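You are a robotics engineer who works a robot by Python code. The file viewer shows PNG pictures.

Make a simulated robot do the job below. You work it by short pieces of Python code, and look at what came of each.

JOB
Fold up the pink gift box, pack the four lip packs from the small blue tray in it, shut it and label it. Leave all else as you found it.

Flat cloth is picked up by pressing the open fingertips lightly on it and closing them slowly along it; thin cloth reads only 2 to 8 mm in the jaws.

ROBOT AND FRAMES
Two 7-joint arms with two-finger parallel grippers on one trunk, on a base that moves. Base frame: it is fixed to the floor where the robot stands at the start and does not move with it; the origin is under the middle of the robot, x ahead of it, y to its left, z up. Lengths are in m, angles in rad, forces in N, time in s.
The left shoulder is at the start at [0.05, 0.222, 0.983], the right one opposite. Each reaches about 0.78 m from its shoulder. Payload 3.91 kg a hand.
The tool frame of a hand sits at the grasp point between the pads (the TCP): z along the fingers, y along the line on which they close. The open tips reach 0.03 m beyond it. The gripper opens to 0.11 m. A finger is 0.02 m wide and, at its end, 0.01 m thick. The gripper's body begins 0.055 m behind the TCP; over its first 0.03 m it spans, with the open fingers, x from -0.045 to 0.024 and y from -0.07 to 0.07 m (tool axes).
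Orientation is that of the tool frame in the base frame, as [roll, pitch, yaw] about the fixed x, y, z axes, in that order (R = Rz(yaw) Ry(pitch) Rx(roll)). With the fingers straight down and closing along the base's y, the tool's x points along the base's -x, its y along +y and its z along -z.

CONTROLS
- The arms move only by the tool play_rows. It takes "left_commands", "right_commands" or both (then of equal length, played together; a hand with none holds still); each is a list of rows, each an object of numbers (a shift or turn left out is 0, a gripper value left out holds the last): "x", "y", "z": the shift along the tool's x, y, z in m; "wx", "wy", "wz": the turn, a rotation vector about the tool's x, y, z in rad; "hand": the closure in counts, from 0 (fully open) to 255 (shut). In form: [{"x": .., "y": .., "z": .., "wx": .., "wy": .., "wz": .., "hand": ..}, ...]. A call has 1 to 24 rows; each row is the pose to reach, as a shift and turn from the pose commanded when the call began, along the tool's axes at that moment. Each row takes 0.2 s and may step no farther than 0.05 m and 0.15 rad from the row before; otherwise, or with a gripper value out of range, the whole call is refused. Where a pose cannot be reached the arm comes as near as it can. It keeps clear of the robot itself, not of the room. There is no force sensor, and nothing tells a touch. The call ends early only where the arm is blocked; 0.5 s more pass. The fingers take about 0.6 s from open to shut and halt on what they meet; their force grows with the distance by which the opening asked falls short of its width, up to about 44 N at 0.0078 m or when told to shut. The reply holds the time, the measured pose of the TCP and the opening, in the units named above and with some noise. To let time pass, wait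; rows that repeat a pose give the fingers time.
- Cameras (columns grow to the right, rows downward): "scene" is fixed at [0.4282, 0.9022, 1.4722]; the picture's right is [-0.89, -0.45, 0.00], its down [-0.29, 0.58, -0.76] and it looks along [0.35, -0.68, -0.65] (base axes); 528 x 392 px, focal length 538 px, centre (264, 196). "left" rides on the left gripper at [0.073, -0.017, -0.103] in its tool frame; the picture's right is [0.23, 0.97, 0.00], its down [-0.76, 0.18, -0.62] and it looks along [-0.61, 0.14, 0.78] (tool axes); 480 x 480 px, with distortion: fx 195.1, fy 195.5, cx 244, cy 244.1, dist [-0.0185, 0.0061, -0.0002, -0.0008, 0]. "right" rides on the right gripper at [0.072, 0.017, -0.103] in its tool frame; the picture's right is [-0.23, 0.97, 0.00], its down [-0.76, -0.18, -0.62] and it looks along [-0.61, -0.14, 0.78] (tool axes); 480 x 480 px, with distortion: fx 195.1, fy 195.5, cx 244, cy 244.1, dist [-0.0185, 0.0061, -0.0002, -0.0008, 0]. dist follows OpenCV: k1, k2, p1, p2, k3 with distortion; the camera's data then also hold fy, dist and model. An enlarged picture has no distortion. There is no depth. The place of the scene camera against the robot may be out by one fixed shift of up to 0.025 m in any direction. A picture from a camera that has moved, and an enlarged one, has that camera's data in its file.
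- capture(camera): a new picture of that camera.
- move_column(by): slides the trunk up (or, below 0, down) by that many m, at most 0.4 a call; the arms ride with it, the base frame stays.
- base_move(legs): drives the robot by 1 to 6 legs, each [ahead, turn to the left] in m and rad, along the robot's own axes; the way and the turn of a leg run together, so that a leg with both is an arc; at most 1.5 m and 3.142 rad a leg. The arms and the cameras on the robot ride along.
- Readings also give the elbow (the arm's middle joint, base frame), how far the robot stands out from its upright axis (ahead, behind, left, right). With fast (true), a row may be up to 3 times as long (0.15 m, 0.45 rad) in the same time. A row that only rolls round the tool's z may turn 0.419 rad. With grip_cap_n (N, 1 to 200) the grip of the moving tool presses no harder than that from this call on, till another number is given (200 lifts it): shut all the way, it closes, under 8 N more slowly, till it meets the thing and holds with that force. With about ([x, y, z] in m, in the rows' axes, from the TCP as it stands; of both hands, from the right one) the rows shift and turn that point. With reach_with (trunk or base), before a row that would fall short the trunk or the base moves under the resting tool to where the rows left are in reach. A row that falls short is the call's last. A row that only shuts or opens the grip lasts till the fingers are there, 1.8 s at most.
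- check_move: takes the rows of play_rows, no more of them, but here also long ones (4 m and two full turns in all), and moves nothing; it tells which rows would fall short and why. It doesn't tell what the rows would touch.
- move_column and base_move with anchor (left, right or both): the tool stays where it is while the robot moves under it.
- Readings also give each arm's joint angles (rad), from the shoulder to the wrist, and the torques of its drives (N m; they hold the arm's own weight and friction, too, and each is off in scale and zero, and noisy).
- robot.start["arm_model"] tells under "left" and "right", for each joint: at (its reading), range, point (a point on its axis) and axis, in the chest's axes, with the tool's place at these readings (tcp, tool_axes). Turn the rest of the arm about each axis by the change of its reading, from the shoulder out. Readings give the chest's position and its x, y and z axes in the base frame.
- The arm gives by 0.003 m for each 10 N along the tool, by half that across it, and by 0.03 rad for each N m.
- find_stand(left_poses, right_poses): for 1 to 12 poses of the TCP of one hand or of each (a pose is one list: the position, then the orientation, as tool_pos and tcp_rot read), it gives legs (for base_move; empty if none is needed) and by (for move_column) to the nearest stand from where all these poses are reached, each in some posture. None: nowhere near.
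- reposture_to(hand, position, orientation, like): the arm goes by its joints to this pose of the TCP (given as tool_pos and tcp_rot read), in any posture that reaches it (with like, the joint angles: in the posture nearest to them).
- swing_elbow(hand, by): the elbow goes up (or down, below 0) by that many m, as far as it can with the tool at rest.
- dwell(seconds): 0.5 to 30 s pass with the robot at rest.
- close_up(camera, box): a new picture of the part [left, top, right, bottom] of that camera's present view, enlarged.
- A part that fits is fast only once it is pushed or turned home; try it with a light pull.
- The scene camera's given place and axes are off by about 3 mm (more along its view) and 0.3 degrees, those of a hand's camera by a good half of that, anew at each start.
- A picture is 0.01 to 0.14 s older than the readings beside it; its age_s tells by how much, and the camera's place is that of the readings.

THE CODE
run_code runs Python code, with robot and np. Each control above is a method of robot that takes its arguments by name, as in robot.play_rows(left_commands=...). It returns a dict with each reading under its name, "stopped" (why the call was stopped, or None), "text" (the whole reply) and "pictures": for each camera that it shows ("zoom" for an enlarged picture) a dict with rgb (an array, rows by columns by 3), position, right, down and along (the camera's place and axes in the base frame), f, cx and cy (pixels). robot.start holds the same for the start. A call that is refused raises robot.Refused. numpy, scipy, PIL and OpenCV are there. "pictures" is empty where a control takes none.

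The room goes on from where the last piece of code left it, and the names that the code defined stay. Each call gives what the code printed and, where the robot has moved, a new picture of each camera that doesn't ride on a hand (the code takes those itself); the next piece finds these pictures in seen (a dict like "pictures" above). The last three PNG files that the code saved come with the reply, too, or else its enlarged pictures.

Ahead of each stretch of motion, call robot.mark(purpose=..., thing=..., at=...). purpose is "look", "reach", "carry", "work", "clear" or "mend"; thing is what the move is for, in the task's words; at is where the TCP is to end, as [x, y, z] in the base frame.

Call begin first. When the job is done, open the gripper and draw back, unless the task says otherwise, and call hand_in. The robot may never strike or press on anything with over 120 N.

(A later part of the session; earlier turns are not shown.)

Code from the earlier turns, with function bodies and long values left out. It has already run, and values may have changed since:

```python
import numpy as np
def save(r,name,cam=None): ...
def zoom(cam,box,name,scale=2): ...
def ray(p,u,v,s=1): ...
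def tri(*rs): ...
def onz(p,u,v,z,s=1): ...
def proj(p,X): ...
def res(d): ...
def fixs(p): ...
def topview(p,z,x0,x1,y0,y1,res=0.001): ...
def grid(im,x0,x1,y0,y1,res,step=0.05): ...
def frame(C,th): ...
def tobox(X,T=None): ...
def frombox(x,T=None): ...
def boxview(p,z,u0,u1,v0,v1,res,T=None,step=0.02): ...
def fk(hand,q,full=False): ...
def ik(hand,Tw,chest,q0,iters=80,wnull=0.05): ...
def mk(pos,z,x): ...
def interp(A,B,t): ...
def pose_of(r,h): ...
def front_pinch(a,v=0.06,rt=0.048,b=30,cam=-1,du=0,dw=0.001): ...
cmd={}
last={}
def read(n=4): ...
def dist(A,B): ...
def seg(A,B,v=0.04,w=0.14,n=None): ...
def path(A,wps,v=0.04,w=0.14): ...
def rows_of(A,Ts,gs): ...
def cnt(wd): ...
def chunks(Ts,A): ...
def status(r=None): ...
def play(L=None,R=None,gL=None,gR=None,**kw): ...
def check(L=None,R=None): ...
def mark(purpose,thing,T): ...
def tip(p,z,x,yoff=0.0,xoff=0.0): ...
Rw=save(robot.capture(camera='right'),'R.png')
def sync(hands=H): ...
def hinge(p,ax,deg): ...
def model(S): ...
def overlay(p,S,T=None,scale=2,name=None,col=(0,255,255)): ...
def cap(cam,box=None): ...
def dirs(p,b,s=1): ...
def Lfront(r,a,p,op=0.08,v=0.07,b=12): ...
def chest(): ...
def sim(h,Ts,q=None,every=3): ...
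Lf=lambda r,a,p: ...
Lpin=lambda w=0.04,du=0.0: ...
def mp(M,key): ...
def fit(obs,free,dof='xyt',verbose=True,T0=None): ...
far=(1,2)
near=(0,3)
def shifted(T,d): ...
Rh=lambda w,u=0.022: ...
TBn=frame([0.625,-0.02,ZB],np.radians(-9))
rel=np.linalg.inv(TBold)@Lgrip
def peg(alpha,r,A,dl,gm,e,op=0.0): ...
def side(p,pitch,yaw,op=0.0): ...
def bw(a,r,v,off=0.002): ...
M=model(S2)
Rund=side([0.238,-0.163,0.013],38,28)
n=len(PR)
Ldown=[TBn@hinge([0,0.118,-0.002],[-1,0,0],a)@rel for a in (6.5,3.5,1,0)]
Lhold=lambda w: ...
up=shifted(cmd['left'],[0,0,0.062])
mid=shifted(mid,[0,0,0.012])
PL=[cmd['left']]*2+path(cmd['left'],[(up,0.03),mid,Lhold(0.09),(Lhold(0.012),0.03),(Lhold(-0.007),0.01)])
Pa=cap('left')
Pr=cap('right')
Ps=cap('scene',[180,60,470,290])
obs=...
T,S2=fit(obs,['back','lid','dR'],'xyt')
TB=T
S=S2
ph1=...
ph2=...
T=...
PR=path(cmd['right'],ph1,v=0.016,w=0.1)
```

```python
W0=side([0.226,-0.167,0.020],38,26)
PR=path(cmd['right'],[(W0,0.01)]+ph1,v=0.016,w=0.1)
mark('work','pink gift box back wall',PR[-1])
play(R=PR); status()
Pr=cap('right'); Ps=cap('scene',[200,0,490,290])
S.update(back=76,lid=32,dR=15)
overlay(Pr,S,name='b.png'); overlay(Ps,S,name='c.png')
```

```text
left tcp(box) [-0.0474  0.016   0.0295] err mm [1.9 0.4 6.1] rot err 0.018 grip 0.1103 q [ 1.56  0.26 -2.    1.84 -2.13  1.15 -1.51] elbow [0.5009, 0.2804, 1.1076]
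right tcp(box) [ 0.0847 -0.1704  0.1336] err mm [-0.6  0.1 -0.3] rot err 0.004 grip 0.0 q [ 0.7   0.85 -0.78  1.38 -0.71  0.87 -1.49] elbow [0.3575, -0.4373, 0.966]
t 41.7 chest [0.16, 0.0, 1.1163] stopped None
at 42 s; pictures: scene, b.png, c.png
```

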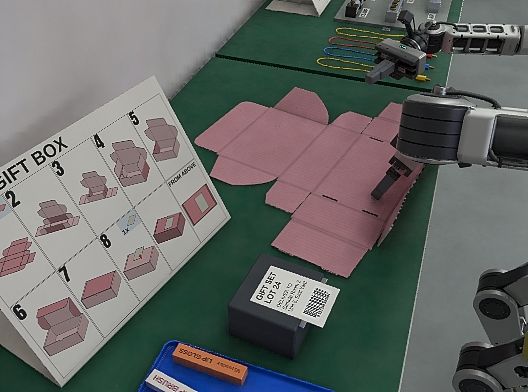

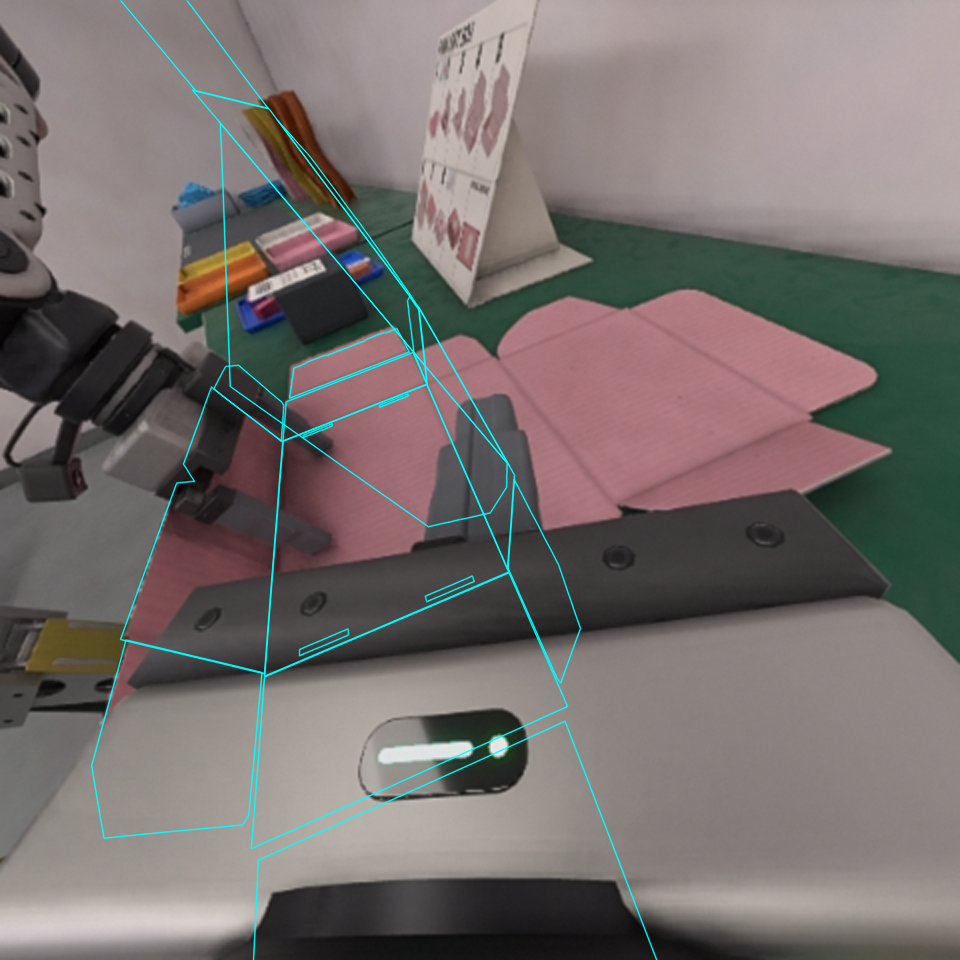

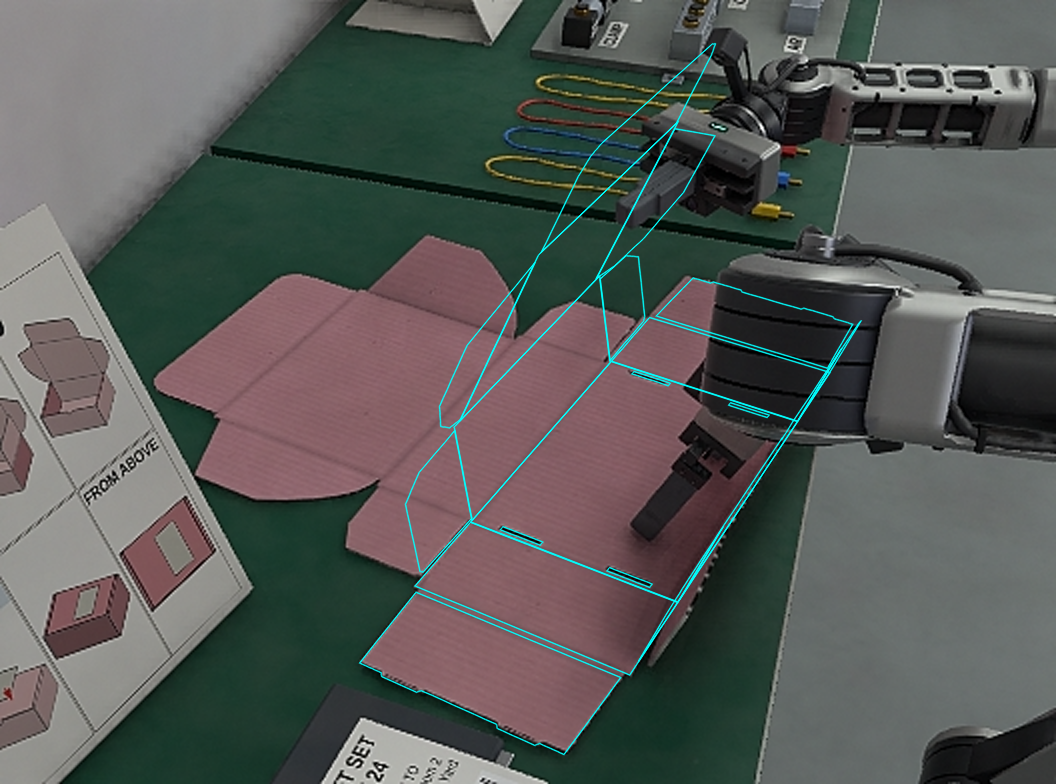

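```python
S.update(back=0,lid=0,dR=33)
obs=[(Ps,('dR',4),428,236),(Ps,('dR',3),479,251),(Ps,('lid',1),360,290),(Ps,('lid',2),215,416),(Ps,('lid',0),516,337),(Ps,('eBL',3),347,547),(Ps,('iL',1),565,753),(Ps,('iL',10),360,662),(Ps,('dL',4),196,473),(Ps,('eBR',3),570,302),
(Pr,('dR',4),892,451),(Pr,('lid',1),811,416),(Pr,('lid',0),620,504),(Pr,('lid',2),629,308),(Pr,('dL',4),569,296)]
T,S2=fit(obs,['back','lid','dR'],'xyt')
Z=zoom('right',[0,90,180,290],'a.png')
def onv(p,u,v,vv,s=2):
    o,d=ray(p,u,v,s); o=tobox(o); d=d@TB[:3,:3]; return o+d*(vv-o[1])/d[1]
TB=T;S=S2
overlay(Pr,S,name='b.png'); overlay(Ps,S,name='c.png')
```

```text
{'x': np.float64(2.7), 'y': np.float64(0.0), 't': np.float64(0.9)} {'back': np.float64(1.2), 'lid': np.float64(-1.4), 'dR': np.float64(28.4)} res mm [1.7 1.8 0.8 1.5 1.  1.8 1.3 1.8 3.6 3.4 3.  3.  1.4 2.  1.4]
centre [ 0.6353 -0.0137  0.783 ] yaw -4.353360625347968
at 42 s; pictures: a.png, b.png, c.png
```

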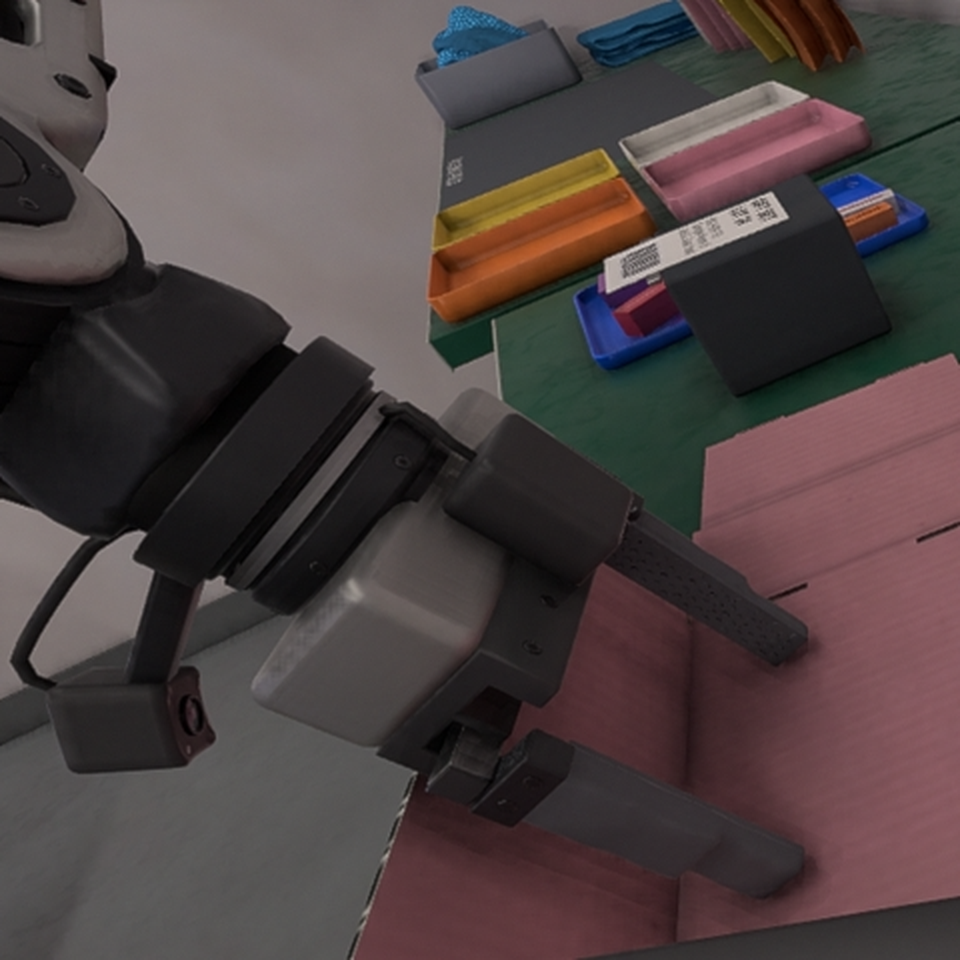

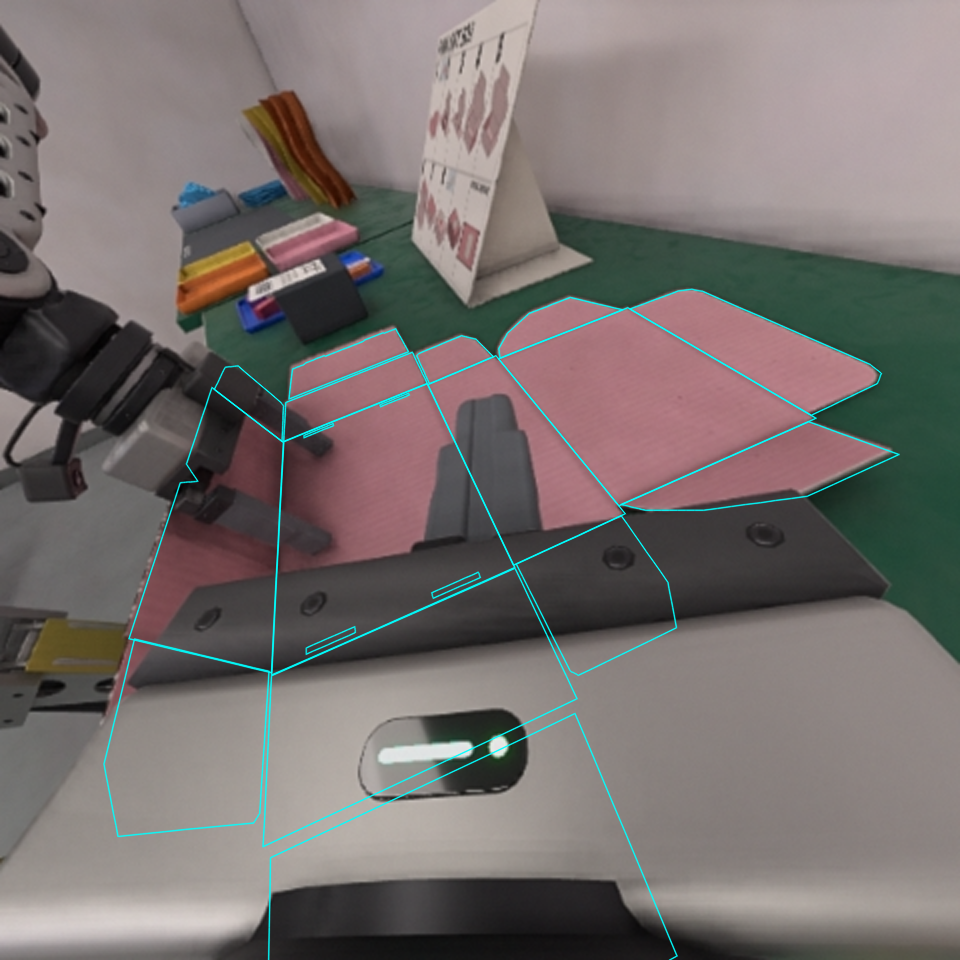

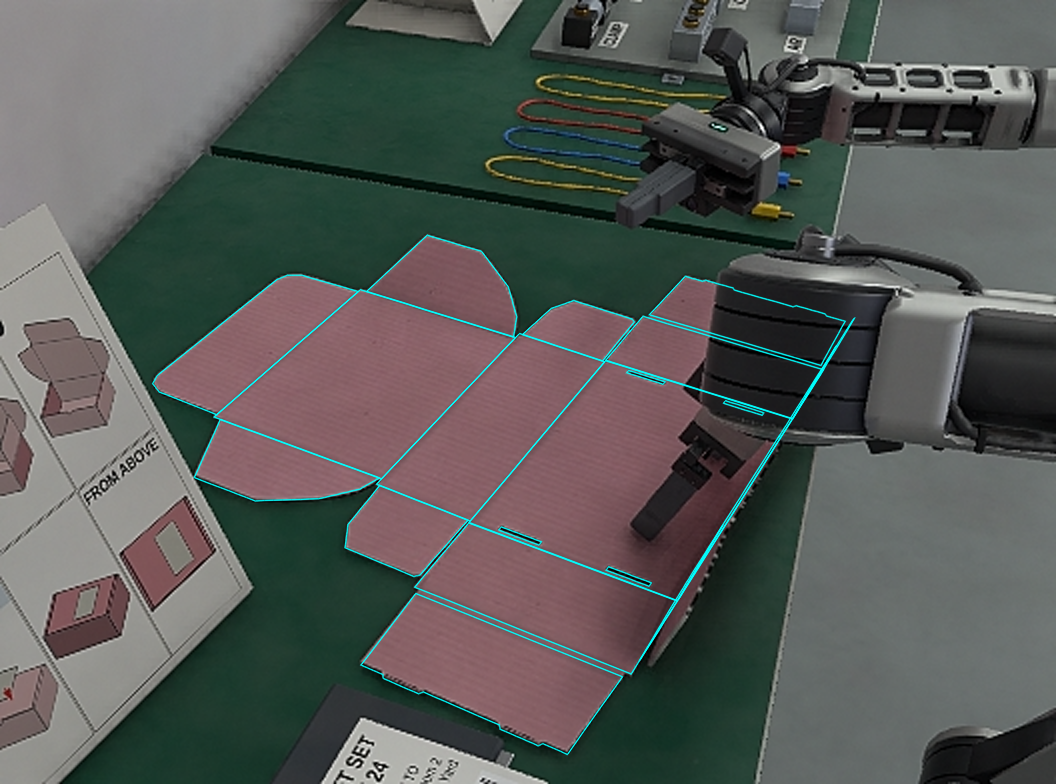

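```python
for nm,(u,v,vv) in {'box low':(637,515,0.035),'box low2':(588,583,0.0),'box top':(512,414,0.03),'ring':(345,345,0.03),'motor':(290,328,0.03),'motor2':(165,266,0.03),'fore':(115,70,0.08),'tip':(805,865,-0.045)}.items(): print(nm,onv(Z,u,v,vv))
def fork(a,lam,l,dl,gm,e,op,roll=0.0,gap=0.0):
    """outer (lower) pad's tip lies on the flap's outer face, e from the crease, l along the lid"""
    a_,A_,d,g=np.radians([a,a+lam,dl,gm])
    ld=np.array([np.cos(A_),0,np.sin(A_)]); n=np.array([-np.sin(A_),0,np.cos(A_)]); V=np.array([0,1.,0])
    f=-V*np.cos(d)+n*np.sin(d); fn=n*np.cos(d)+V*np.sin(d)
    p=np.array([0.083+0.082*np.cos(a_),-0.118,0.082*np.sin(a_)])+l*ld+e*f-(0.002+gap)*fn
    z=-(f*np.cos(g)+ld*np.sin(g))
    T=tip(p,z,ld)
    ys=np.sign(T[:3,1]@(TB[:3,:3]@fn))
    return tip(p,z,ld,yoff=-ys*op/2),ys
print(fork(0,0,0.06,28,-25,0.03,0.04)[1])
fk_=lambda *a,**k: fork(*a,**k)[0]
F0=fk_(0,0,0.03,28,-25,0.105,0.04,gap=0.010); F1=fk_(0,0,0.058,28,-25,0.036,0.04,gap=0.003)
def lowest(T,op):
    pts=[[x,y,z] for x in (-.01,.01) for y in (-op/2-.01,op/2+.01) for z in (.03,)]+[[x,y,-.055] for x in (-.024,.024) for y in (-.06,.06)]+[[x,y,-.04] for x in (-.012,.012) for y in (-op/2-.021,op/2+.021)]
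    P=tobox(np.array(pts)@T[:3,:3].T+T[:3,3]); return P[np.argmin(P[:,2])],P[:4,2].min(),P[4:8,2].min()
print(lowest(F0,0.04),lowest(F1,0.04))
fp=[fk_(4,1,0.058,30,-25,0.026,0.016),fk_(12,3,0.054,30,-22,0.016,0.016),fk_(26,8,0.05,28,-17,0.012,0.016),fk_(42,14,0.046,24,-8,0.012,0.016),fk_(60,21,0.042,20,3,0.012,0.016),fk_(76,27,0.04,16,10,0.012,0.016),fk_(90,31,0.04,10,14,0.012,0.016)]
fp2=[fk_(105,20,0.04,5,14,0.012,0.016),fk_(120,5,0.04,0,14,0.012,0.016),fk_(133,-8,0.04,0,14,0.012,0.016),fk_(145,-20,0.04,0,14,0.012,0.016)]
for T in fp+fp2: print(lowest(T,0.016))
way=shifted(interp(cmd['right'],F0,0.55),[0,-0.035,0.025])
PR=path(cmd['right'],[way,F0,(F1,0.016)],v=0.03)
full=PR+path(F1,fp+fp2,v=0.016,w=0.1)
check(R=full); q=sim('right',full,every=4)
```

```text
box low [-0.0367  0.035   0.0943]
box low2 [-0.0472  0.      0.0964]
box top [-0.0451  0.03    0.1346]
ring [-0.0669  0.03    0.1625]
motor [-0.0743  0.03    0.1696]
motor2 [-0.0859  0.03    0.1885]
fore [-0.0866  0.08    0.2203]
tip [-0.0351 -0.045   0.0042]
-1.0
(array([ 0.1859, -0.2173,  0.0279]), np.float64(0.02788559449160943), np.float64(0.03478575244195902)) (array([ 0.2139, -0.1531,  0.0017]), np.float64(0.0016726898093954998), np.float64(0.008572847759745093))
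(array([ 0.1652, -0.2254,  0.0054]), np.float64(0.010477886371935361), np.float64(0.0054309517152941736))
(array([ 0.1641, -0.2193,  0.0133]), np.float64(0.024505258732923748), np.float64(0.013300466977894108))
(array([ 0.1625, -0.2195,  0.0312]), np.float64(0.05330710626842882), np.float64(0.031223921799602313))
(array([ 0.1594, -0.2248,  0.057 ]), np.float64(0.0810773557819373), np.float64(0.0570223428807024))
(array([ 0.1445, -0.2287,  0.0905]), np.float64(0.10153968873642881), np.float64(0.09053156379945425))
(array([ 0.0072, -0.1958,  0.0894]), np.float64(0.10290196686838347), np.float64(0.08942678727666674))
(array([-0.0068, -0.2053,  0.0715]), np.float64(0.09450692165126916), np.float64(0.0715072069202378))
(array([-0.0206, -0.2121,  0.067 ]), np.float64(0.08958952725195311), np.float64(0.06701574577840473))
(array([-0.0334, -0.2183,  0.0637]), np.float64(0.08206613313201992), np.float64(0.06369296592065464))
(array([-0.0484, -0.2183,  0.0526]), np.float64(0.0710230535544679), np.float64(0.05264988634310263))
(array([-0.0596, -0.2183,  0.0397]), np.float64(0.05808531780248171), np.float64(0.03971215059111643))
every row is in reach
right 0 [ 0.72  0.87 -0.8   1.35 -0.69  0.87 -1.37] [0. 0.] elbow [ 0.36 -0.44  0.97]
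right 4 [ 0.87  0.88 -0.93  1.17 -0.66  0.88 -0.88] [0. 0.] elbow [ 0.37 -0.44  1.  ]
right 8 [ 1.    0.77 -1.09  0.93 -0.69  0.9  -0.41] [0. 0.] elbow [ 0.41 -0.42  1.  ]
right 12 [ 1.08  0.58 -1.17  0.64 -0.7   0.93 -0.22] [0. 0.] elbow [ 0.44 -0.37  1.  ]
right 16 [ 1.07  0.45 -1.16  0.57 -0.71  0.84 -0.33] [0. 0.] elbow [ 0.46 -0.34  0.99]
right 20 [ 0.95  0.57 -1.04  0.86 -0.68  0.73 -0.6 ] [0. 0.] elbow [ 0.43 -0.37  0.97]
right 24 [ 0.84  0.62 -0.89  0.99 -0.65  0.79 -0.94] [0. 0.] elbow [ 0.41 -0.38  0.96]
right 28 [ 0.77  0.67 -0.8   1.1  -0.67  0.87 -1.24] [0. 0.] elbow [ 0.39 -0.39  0.95]
right 32 [ 0.7   0.73 -0.74  1.25 -0.71  0.89 -1.5 ] [0. 0.] elbow [ 0.37 -0.41  0.95]
right 36 [ 0.58  0.79 -0.66  1.4  -0.76  0.88 -1.81] [0. 0.] elbow [ 0.34 -0.42  0.94]
right 40 [ 0.49  0.83 -0.6   1.5  -0.8   0.92 -2.06] [0. 0.] elbow [ 0.32 -0.43  0.94]
right 44 [ 0.45  0.88 -0.61  1.57 -0.82  0.98 -2.11] [0. 0.] elbow [ 0.31 -0.44  0.95]
right 47 [ 0.36  0.89 -0.59  1.61 -0.82  0.96 -2.16] [0. 0.] elbow [ 0.3  -0.45  0.94]
at 42 s; pictures: scene
```

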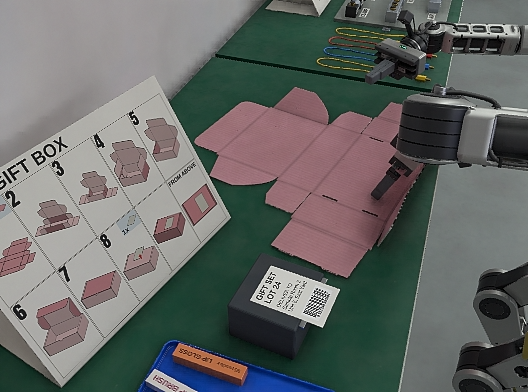

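```python
mark('mend','pink gift box lid',F1)
play(R=PR+[F1],gR={1:0.04,len(PR):0.016}); 
mark('work','pink gift box back wall',fp[-1])
play(R=path(F1,fp[:3],v=0.012,w=0.1)); status()
Pr=cap('right'); Ps=cap('scene',[200,0,490,290])
S.update(back=26,lid=8,dR=30)
overlay(Pr,S,name='b.png'); overlay(Ps,S,name='c.png')
```

```text
left tcp(box) [-0.0499  0.0167  0.0295] err mm [1.9 0.3 6.1] rot err 0.017 grip 0.1103 q [ 1.56  0.26 -2.    1.84 -2.13  1.15 -1.51] elbow [0.5028, 0.2843, 1.1052]
right tcp(box) [ 0.1798 -0.1537  0.0779] err mm [ 2.6 -2.6 -1.3] rot err 0.021 grip 0.0173 q [ 0.88  0.59 -0.93  0.94 -0.7   0.72 -0.75] elbow [0.4167, -0.3767, 0.9614]
t 47.8 chest [0.1604, -0.0004, 1.1163] stopped None
at 48 s; pictures: scene, b.png, c.png
```

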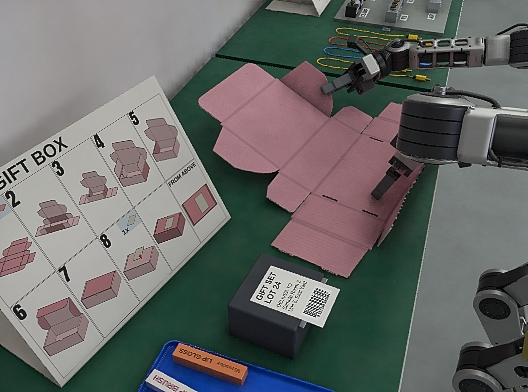

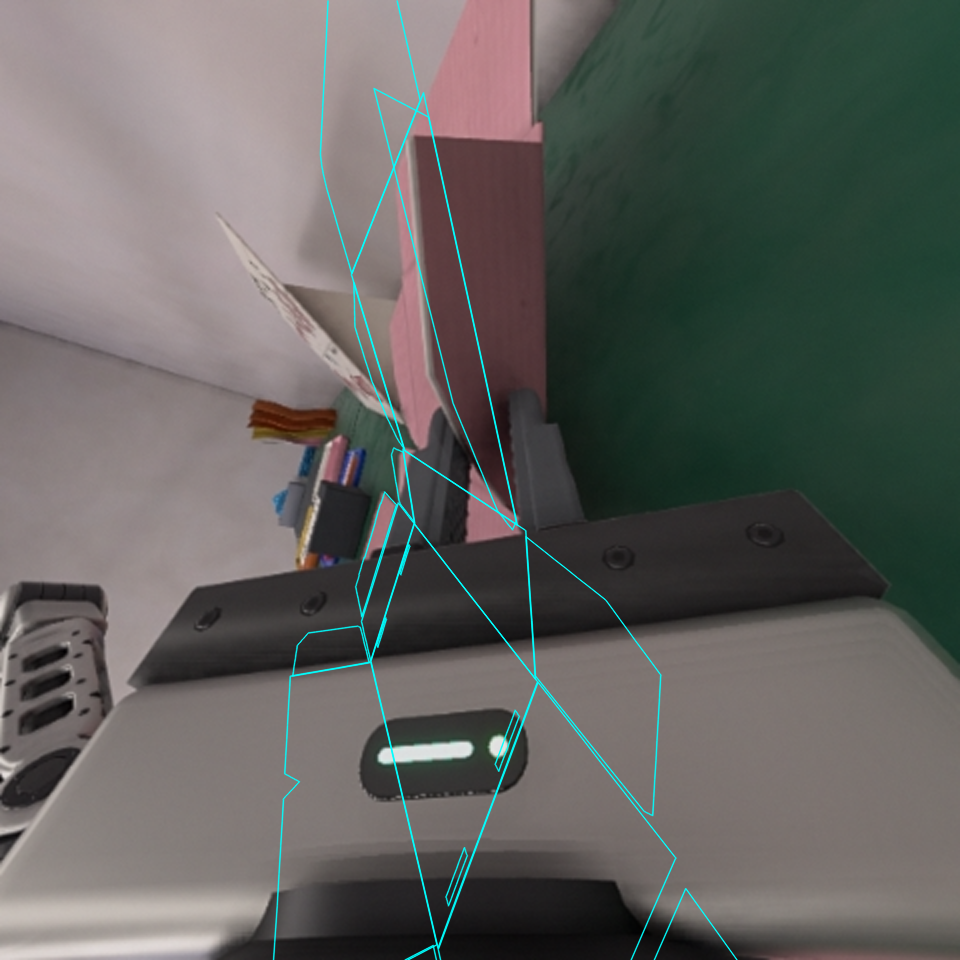

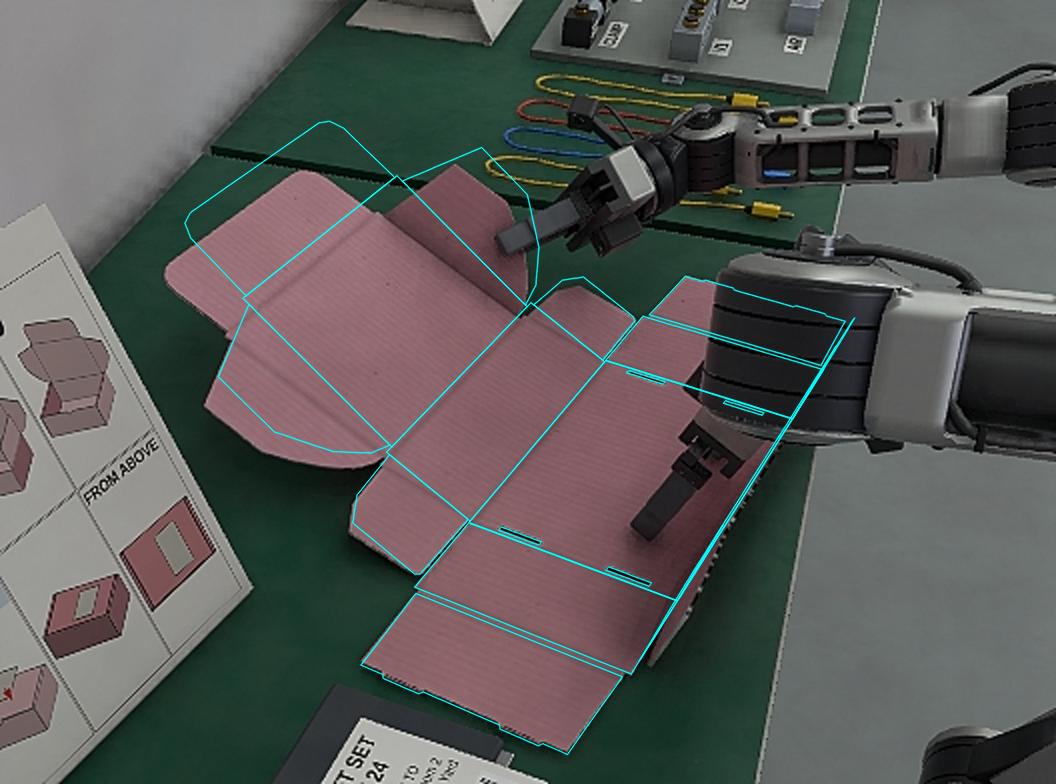

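```python
S.update(back=18,lid=4,dR=60)
obs=[(Ps,('dR',4),456,165),(Ps,('dR',3),504,197),(Ps,('lid',1),380,213),(Ps,('lid',2),224,334),(Ps,('lid',0),521,315),(Ps,('eBL',3),349,533),(Ps,('iL',1),565,753),(Ps,('iL',10),360,662),(Ps,('dL',4),205,404),(Ps,('eBR',3),580,286),(Ps,('lid',3),386,458),
(Pr,('dR',4),411,138),(Pr,('lid',1),541,124),(Pr,('dR',3),428,376)]
T,S2=fit(obs,['back','lid','dR'],'xyt')
def lidframe(S,T):
    B=hinge([.083,0,0],[0,-1,0],S['back']); return T@B@hinge([.165,0,0],[0,-1,0],S['lid'])
Tm=pose_of(last['r'],'right'); op=last['r']['right_grip_width']
Fl=lidframe(S2,T)@hinge([0,-.118,0],[-1,0,0],S2['dR'])
for nm,y in (('lower',1),('upper',-1)):
    for x in (-.01,.01):
        P=(np.linalg.inv(Fl)@Tm@np.array([x,y*op/2,.03,1]))[:3]; print(nm,x,'l',round(P[0]-.165,4),'e',round(-P[1]-.118,4),'n',round(P[2],4))
print(last['r']['right_joint torques'])
Z=zoom('right',[170,150,310,290],'a.png'); Z2=zoom('scene',[270,30,390,140],'b.png'); overlay(Pr,S2,T,name='c.png')
```

```text
{'x': np.float64(-1.0), 'y': np.float64(-0.3), 't': np.float64(-0.3)} {'back': np.float64(15.7), 'lid': np.float64(7.1), 'dR': np.float64(58.3)} res mm [1.8 5.6 1.6 1.4 2.9 1.8 0.5 1.  3.2 0.3 0.1 1.9 2.5 0.4]
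centre [ 0.6343 -0.0138  0.783 ] yaw -4.6965661029509755
lower -0.01 l 0.0437 e 0.0238 n 0.002
lower 0.01 l 0.0618 e 0.0321 n 0.001
upper -0.01 l 0.0407 e 0.0321 n 0.0169
upper 0.01 l 0.0589 e 0.0404 n 0.0159
[18.14, -0.54, 2.65, 8.63, 0.84, 1.62, 0.26]
at 48 s; pictures: a.png, b.png, c.png
```

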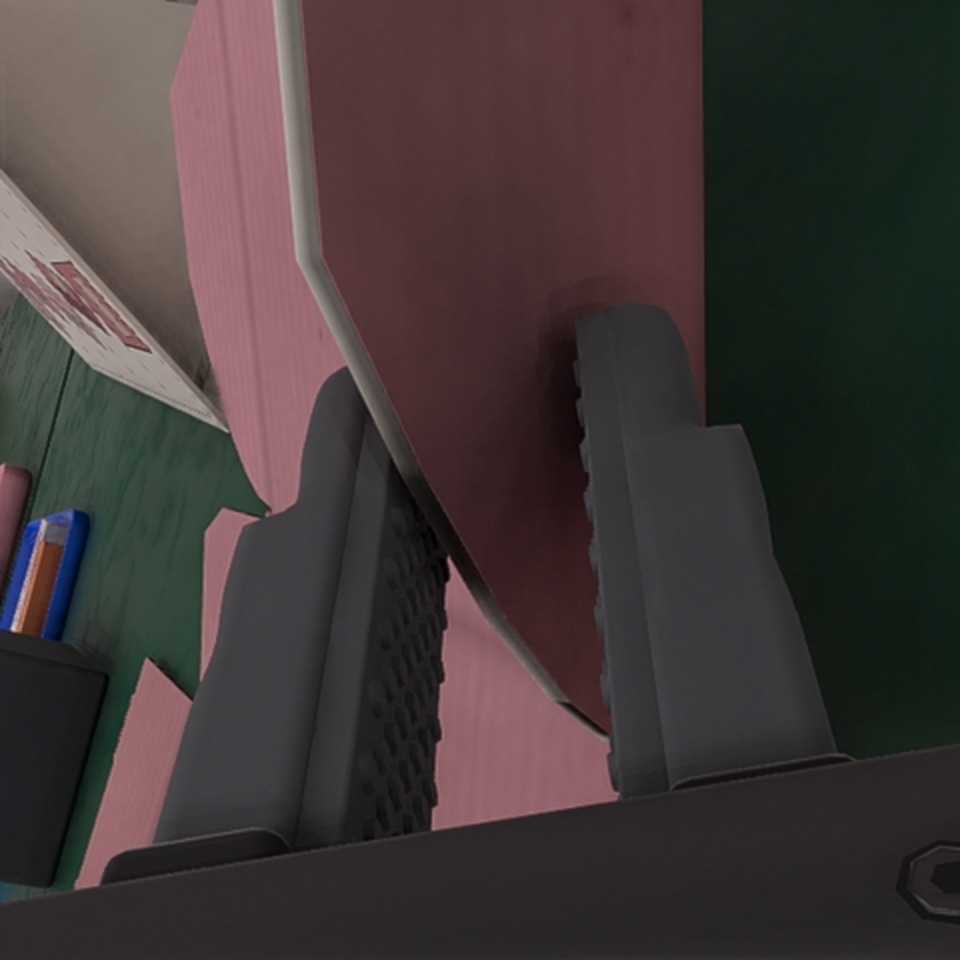

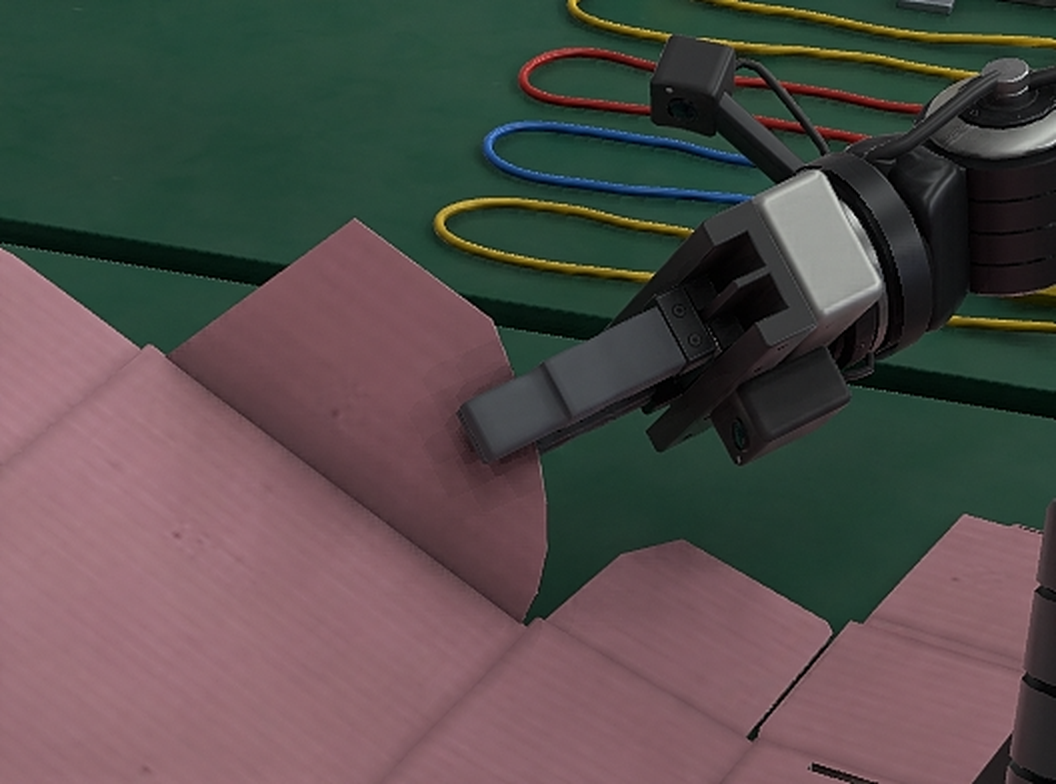

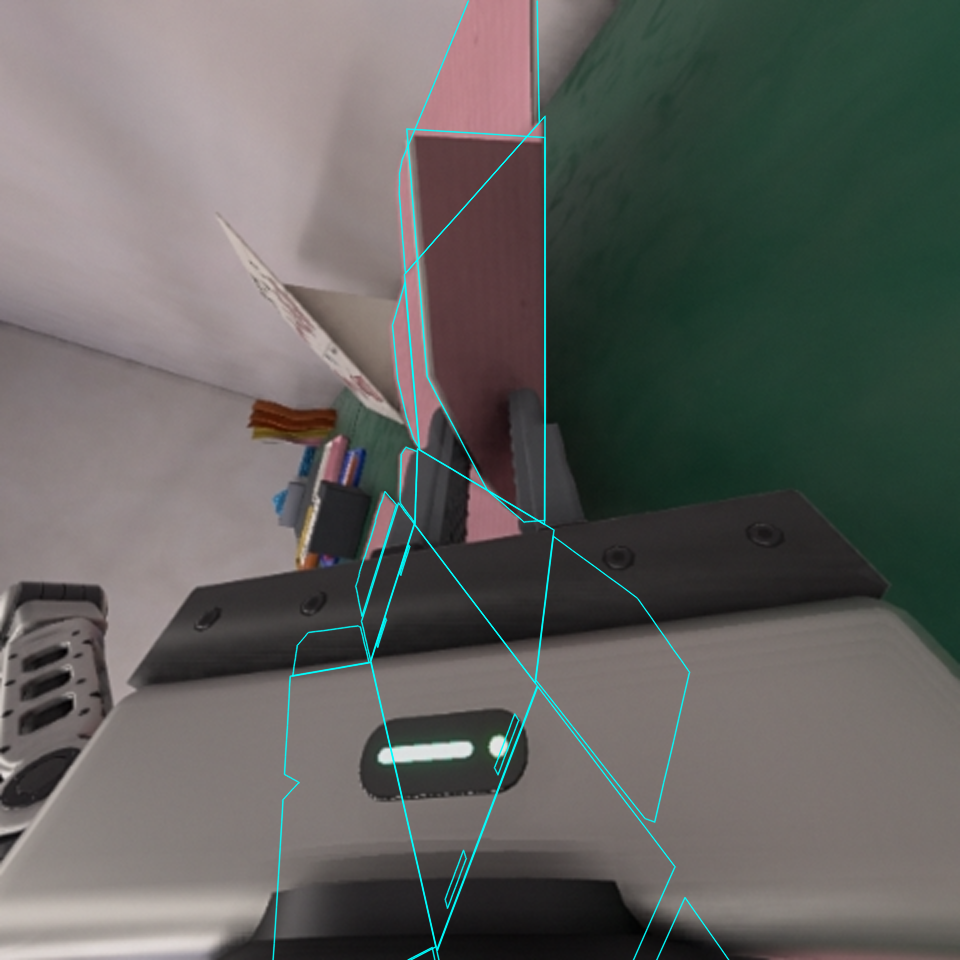

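```python
TB=T; S=S2
E=0.028; LL=0.053
a0=fk_(20,7,LL,45,-17,E,0.016); a1=fk_(24,7,LL,34,-17,E,0.016); a2=fk_(28,8,LL,33,-16,E,0.0065)
fp=[fk_(40,10,LL,30,-12,E,0.0065),fk_(52,11,LL,27,-6,E,0.0065),fk_(64,12,LL,24,0,E,0.0065),fk_(76,13,LL,21,6,E,0.0065),fk_(88,14,LL,17,11,E,0.0065),fk_(100,14,LL,13,14,E,0.0065)]
# keep the hand's own slope while the stuck tip moves outward
def keep_rot(Tpos,Trot,op):
    p=(Tpos@np.array([0,op/2,.03,1]))[:3]; T=Trot.copy(); T[:3,3]=p-T[:3,:3]@np.array([0,op/2,.03]); return T
a0=keep_rot(a0,fk_(20,7,LL,33,-17,E,0.016),0.016)
PR=[a0,a1,a2]+path(a2,fp,v=0.012,w=0.1)
def about(T,p,ax,deg):
    return hinge(frombox(p),TB[:3,:3]@np.array(ax,float),deg)@T
Lh0=cmd['left'].copy(); ptip=tobox((Lh0@np.array([0.007,0,.03,1]))[:3]); print(ptip)
Lax=TB[:3,:3].T@Lh0[:3,1]
n=len(PR); PL=[about(Lh0,ptip,Lax,-11*np.clip((i-(n-9))/8,0,1)) for i in range(n)]
print(np.degrees(np.arcsin(-PL[-1][2,2])))
c=check(PL,PR)
if 'every row' in c['text']:
    mark('work','pink gift box back wall',PR[-1])
    play(PL,PR,gR={2:0.0065}); status(); print(last['r']['right_joint torques'])
    Pr=cap('right'); Ps=cap('scene',[200,0,490,290])
    S.update(back=100,lid=14,dR=13,front=68)
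    overlay(Pr,S,name='b.png'); overlay(Ps,S,name='c.png')
```

```text
[-0.0461  0.016  -0.007 ]
57.000000000000014
every row is in reach
Traceback (most recent call last):
  File "code36", line 20, in <module>
    play(PL,PR,gR={2:0.0065}); status(); print(last['r']['right_joint torques'])
    ~~~~^^^^^^^^^^^^^^^^^^^^^
  File "code14", line 50, in play
    r=robot.play_rows(**args,**kw); last['r']=r
Refused: row 1 steps farther than a row can; nothing moved
at 48 s; pictures: scene
```

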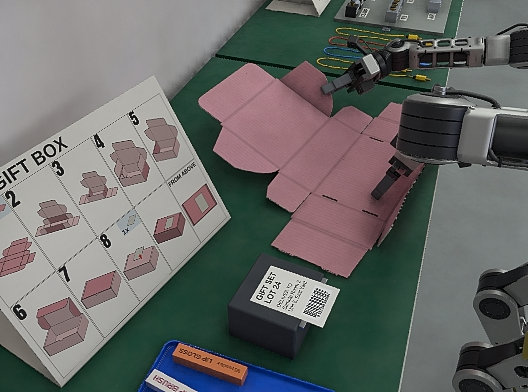

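```python
a0=keep_rot(fk_(20,7,LL,45,-17,E,0.016),cmd['right'],0.016)
PR=[a0,a1,a2]+path(a2,fp,v=0.012,w=0.1)
print([np.round(dist(A,B),3) for A,B in zip([cmd['right']]+PR[:4],PR[:5])])
mark('work','pink gift box back wall',PR[-1])
play(PL,PR,gR={2:0.0065}); status(); print(last['r']['right_joint torques'])
Pr=cap('right'); Ps=cap('scene',[200,0,490,290])
S.update(back=100,lid=14,dR=13,front=68)
overlay(Pr,S,name='b.png'); overlay(Ps,S,name='c.png')
```

```text
[array([0.011, 0.   ]), array([0.008, 0.12 ]), array([0.006, 0.081]), array([0.009, 0.074]), array([0.009, 0.074])]
left tcp(box) [-0.0558  0.0166  0.0303] err mm [ 0.7 -0.1  8.3] rot err 0.016 grip 0.1103 q [ 1.53  0.26 -2.05  1.94 -2.43  1.23 -1.3 ] elbow [0.503, 0.2852, 1.099]
right tcp(box) [ 0.0309 -0.1707  0.1291] err mm [-0.5  2.7 -1. ] rot err 0.001 grip 0.0069 q [ 0.43  0.9  -0.56  1.6  -0.77  0.83 -1.87] elbow [0.3097, -0.4493, 0.9497]
t 52.5 chest [0.1599, 0.0, 1.1166] stopped None
[12.44, 4.21, 4.7, 4.82, 0.8, -0.18, 0.0]
at 53 s; pictures: scene, b.png, c.png
```

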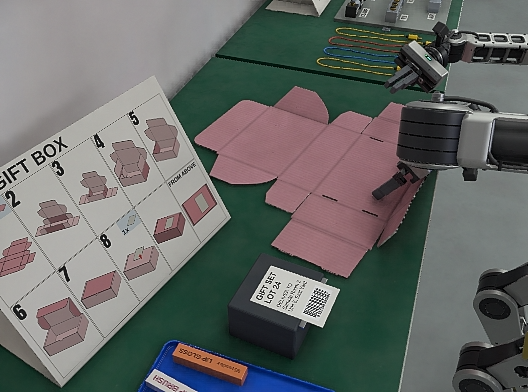

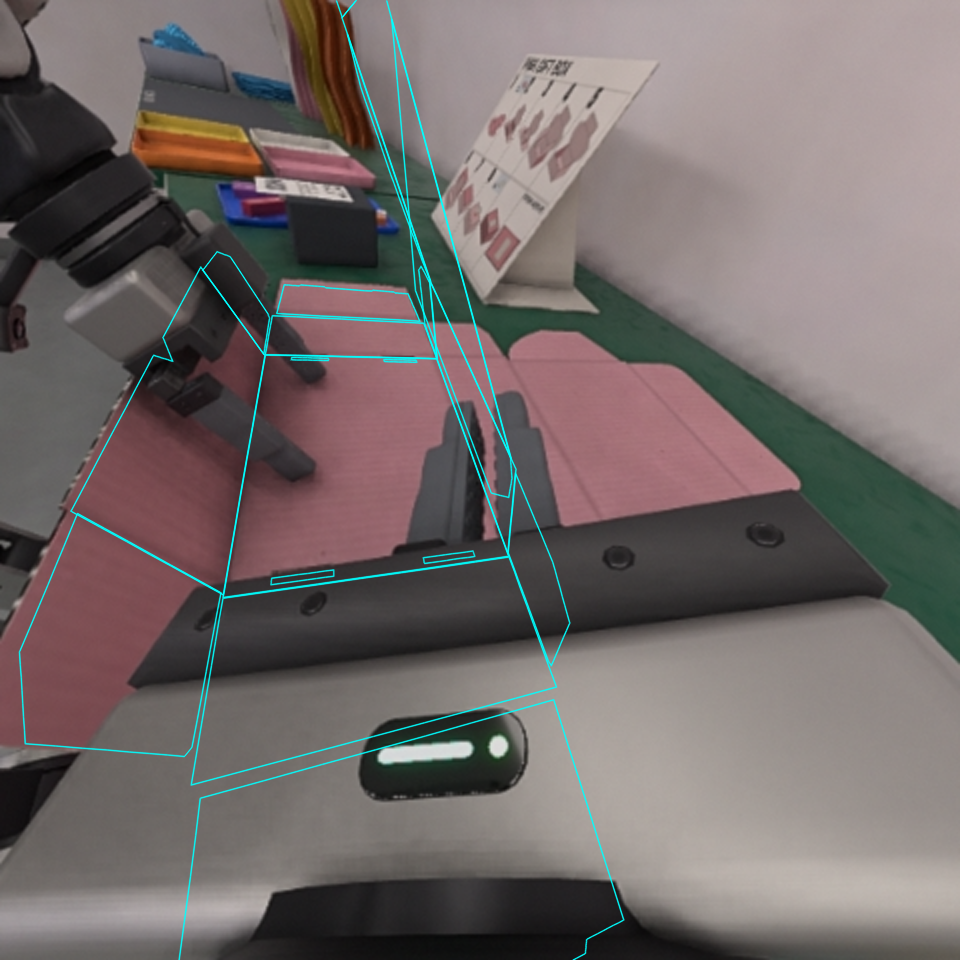

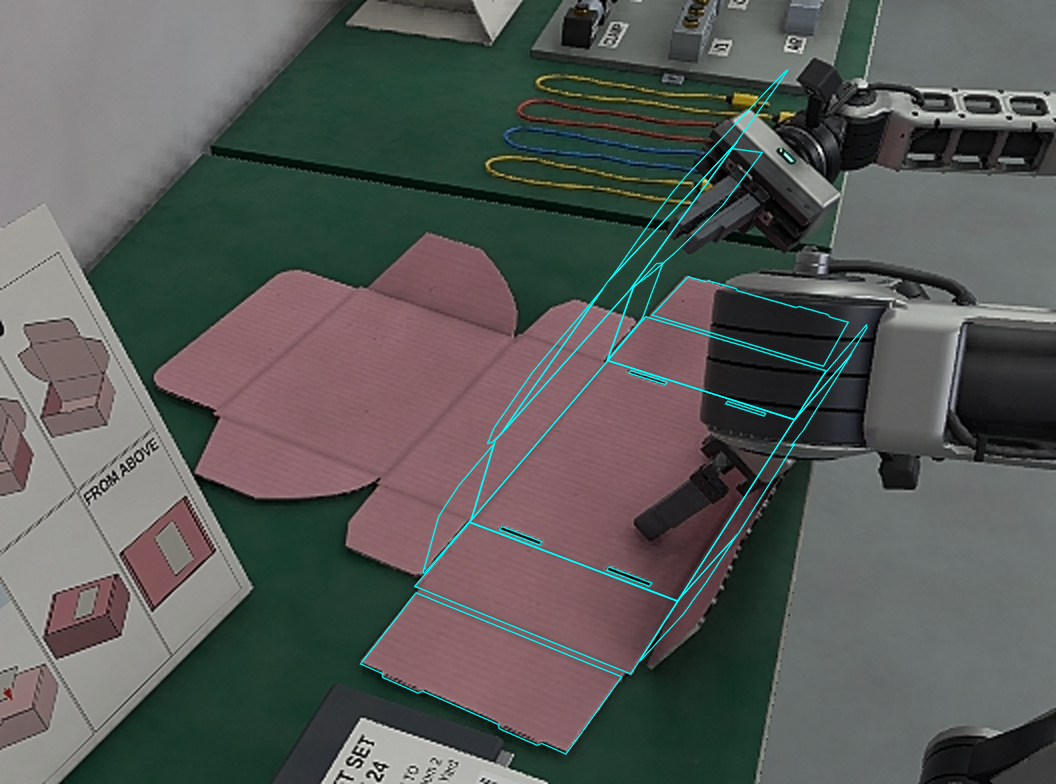

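```python
Pa=cap('left'); overlay(Pa,None,name='a.png')
Z=fixs(zoom('scene',[430,240,528,392],'b.png'))
overlay(Rw,None,name='c.png')
```

```text
at 53 s; pictures: a.png, b.png, c.png
```

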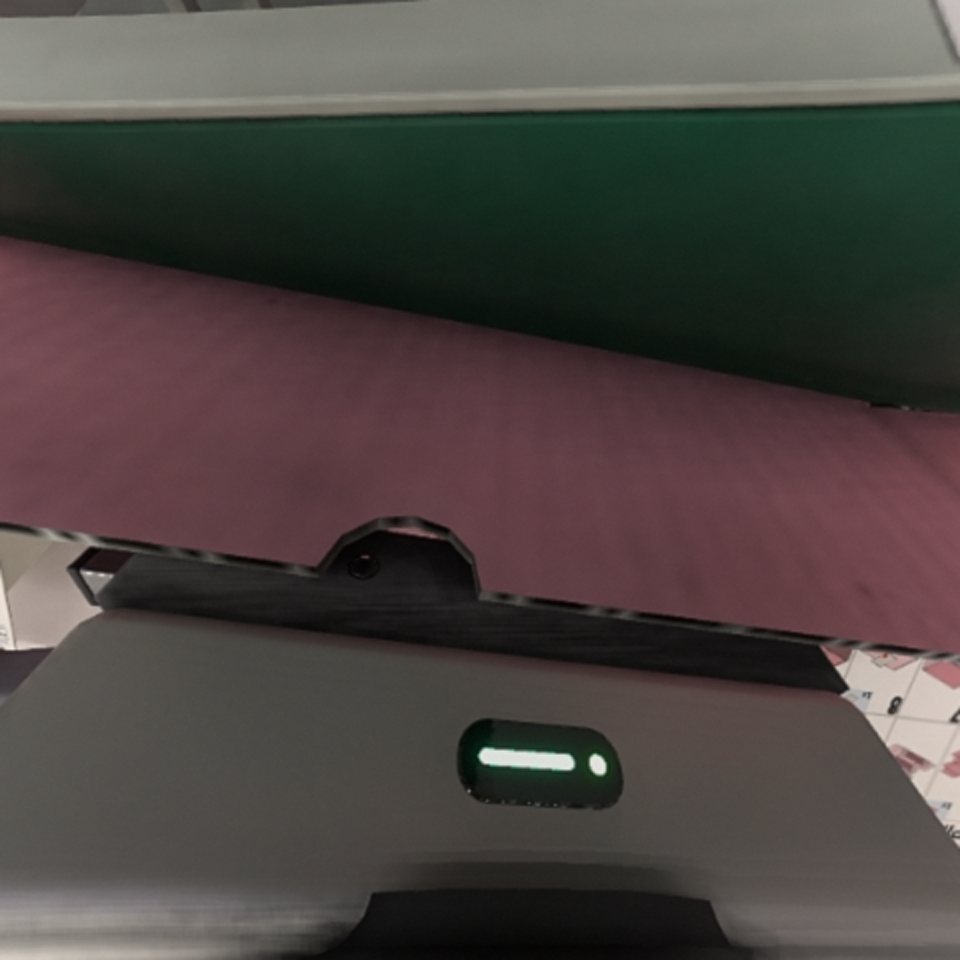

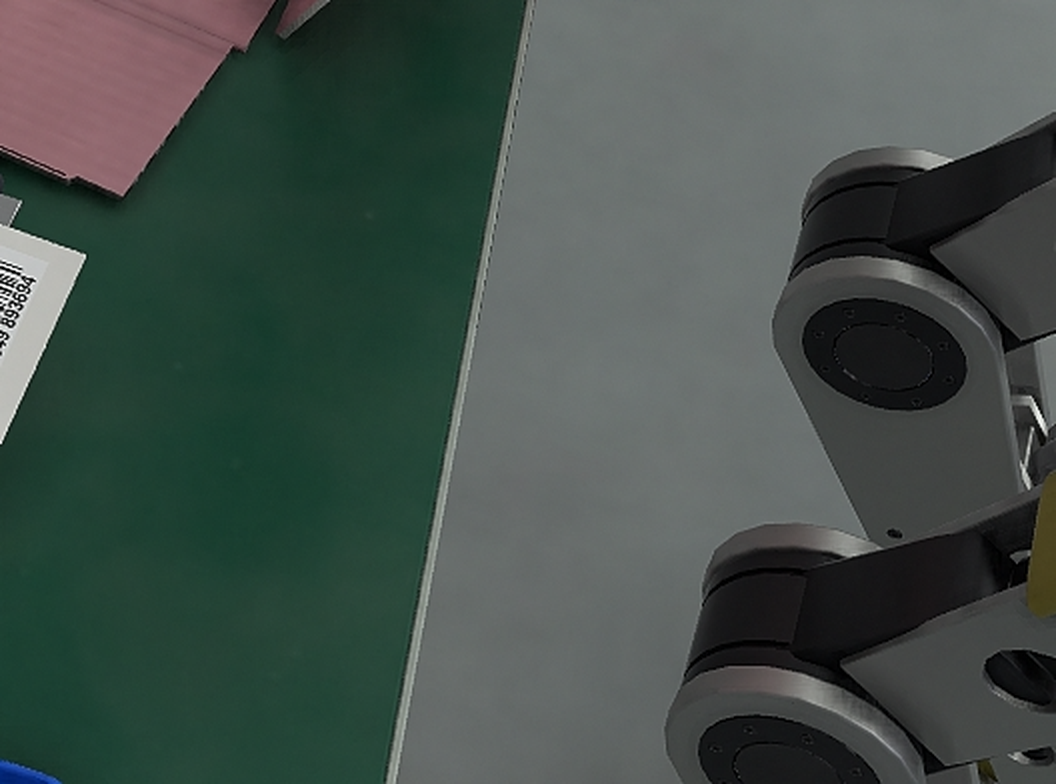

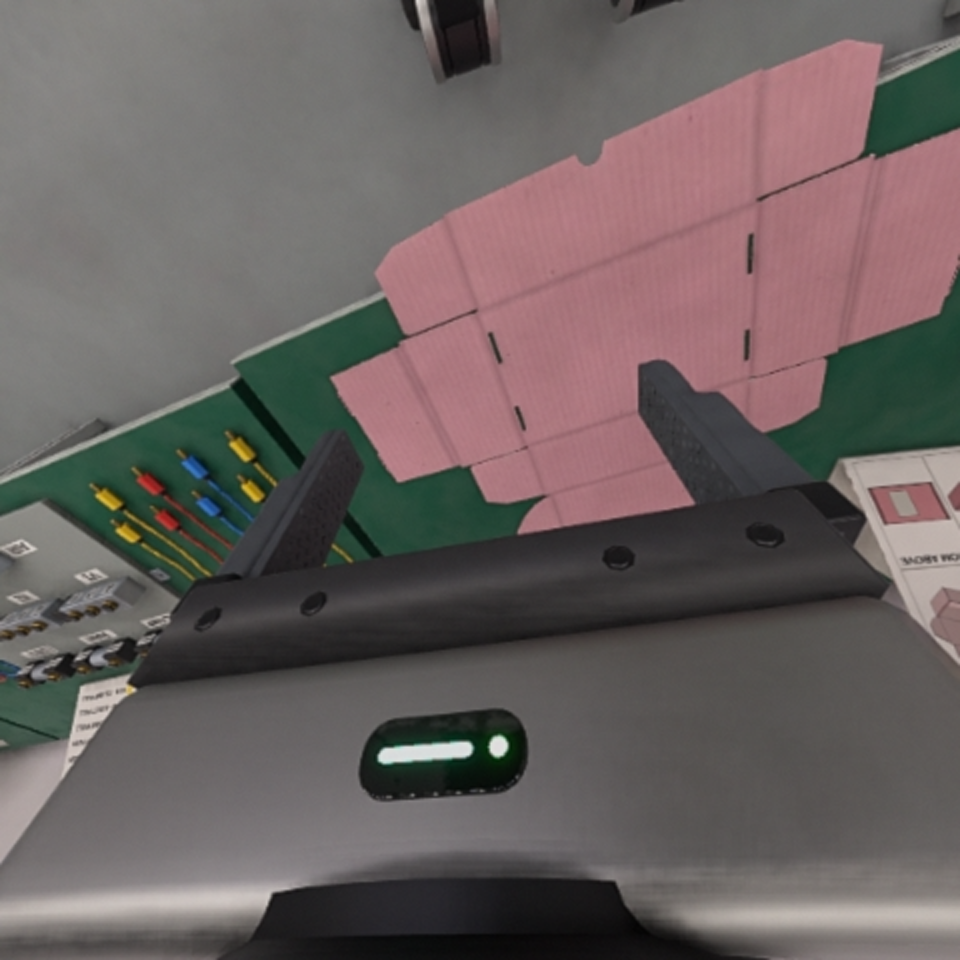

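```python
print('knee',tri(ray(Z,790,270,2),ray(Rw,470,76,2)))
Ps=cap('scene',[200,0,490,290]); Z2=fixs(zoom('scene',[250,70,370,180],'b.png'))
S.update(back=0,lid=0,dR=32)
overlay(Z2,S,name='a.png')
```

```text
knee (array([ 0.3542, -0.1175,  0.4327]), [np.float64(0.0012138335665767687), np.float64(0.001213833566576756)])
at 53 s; pictures: b.png, a.png
```

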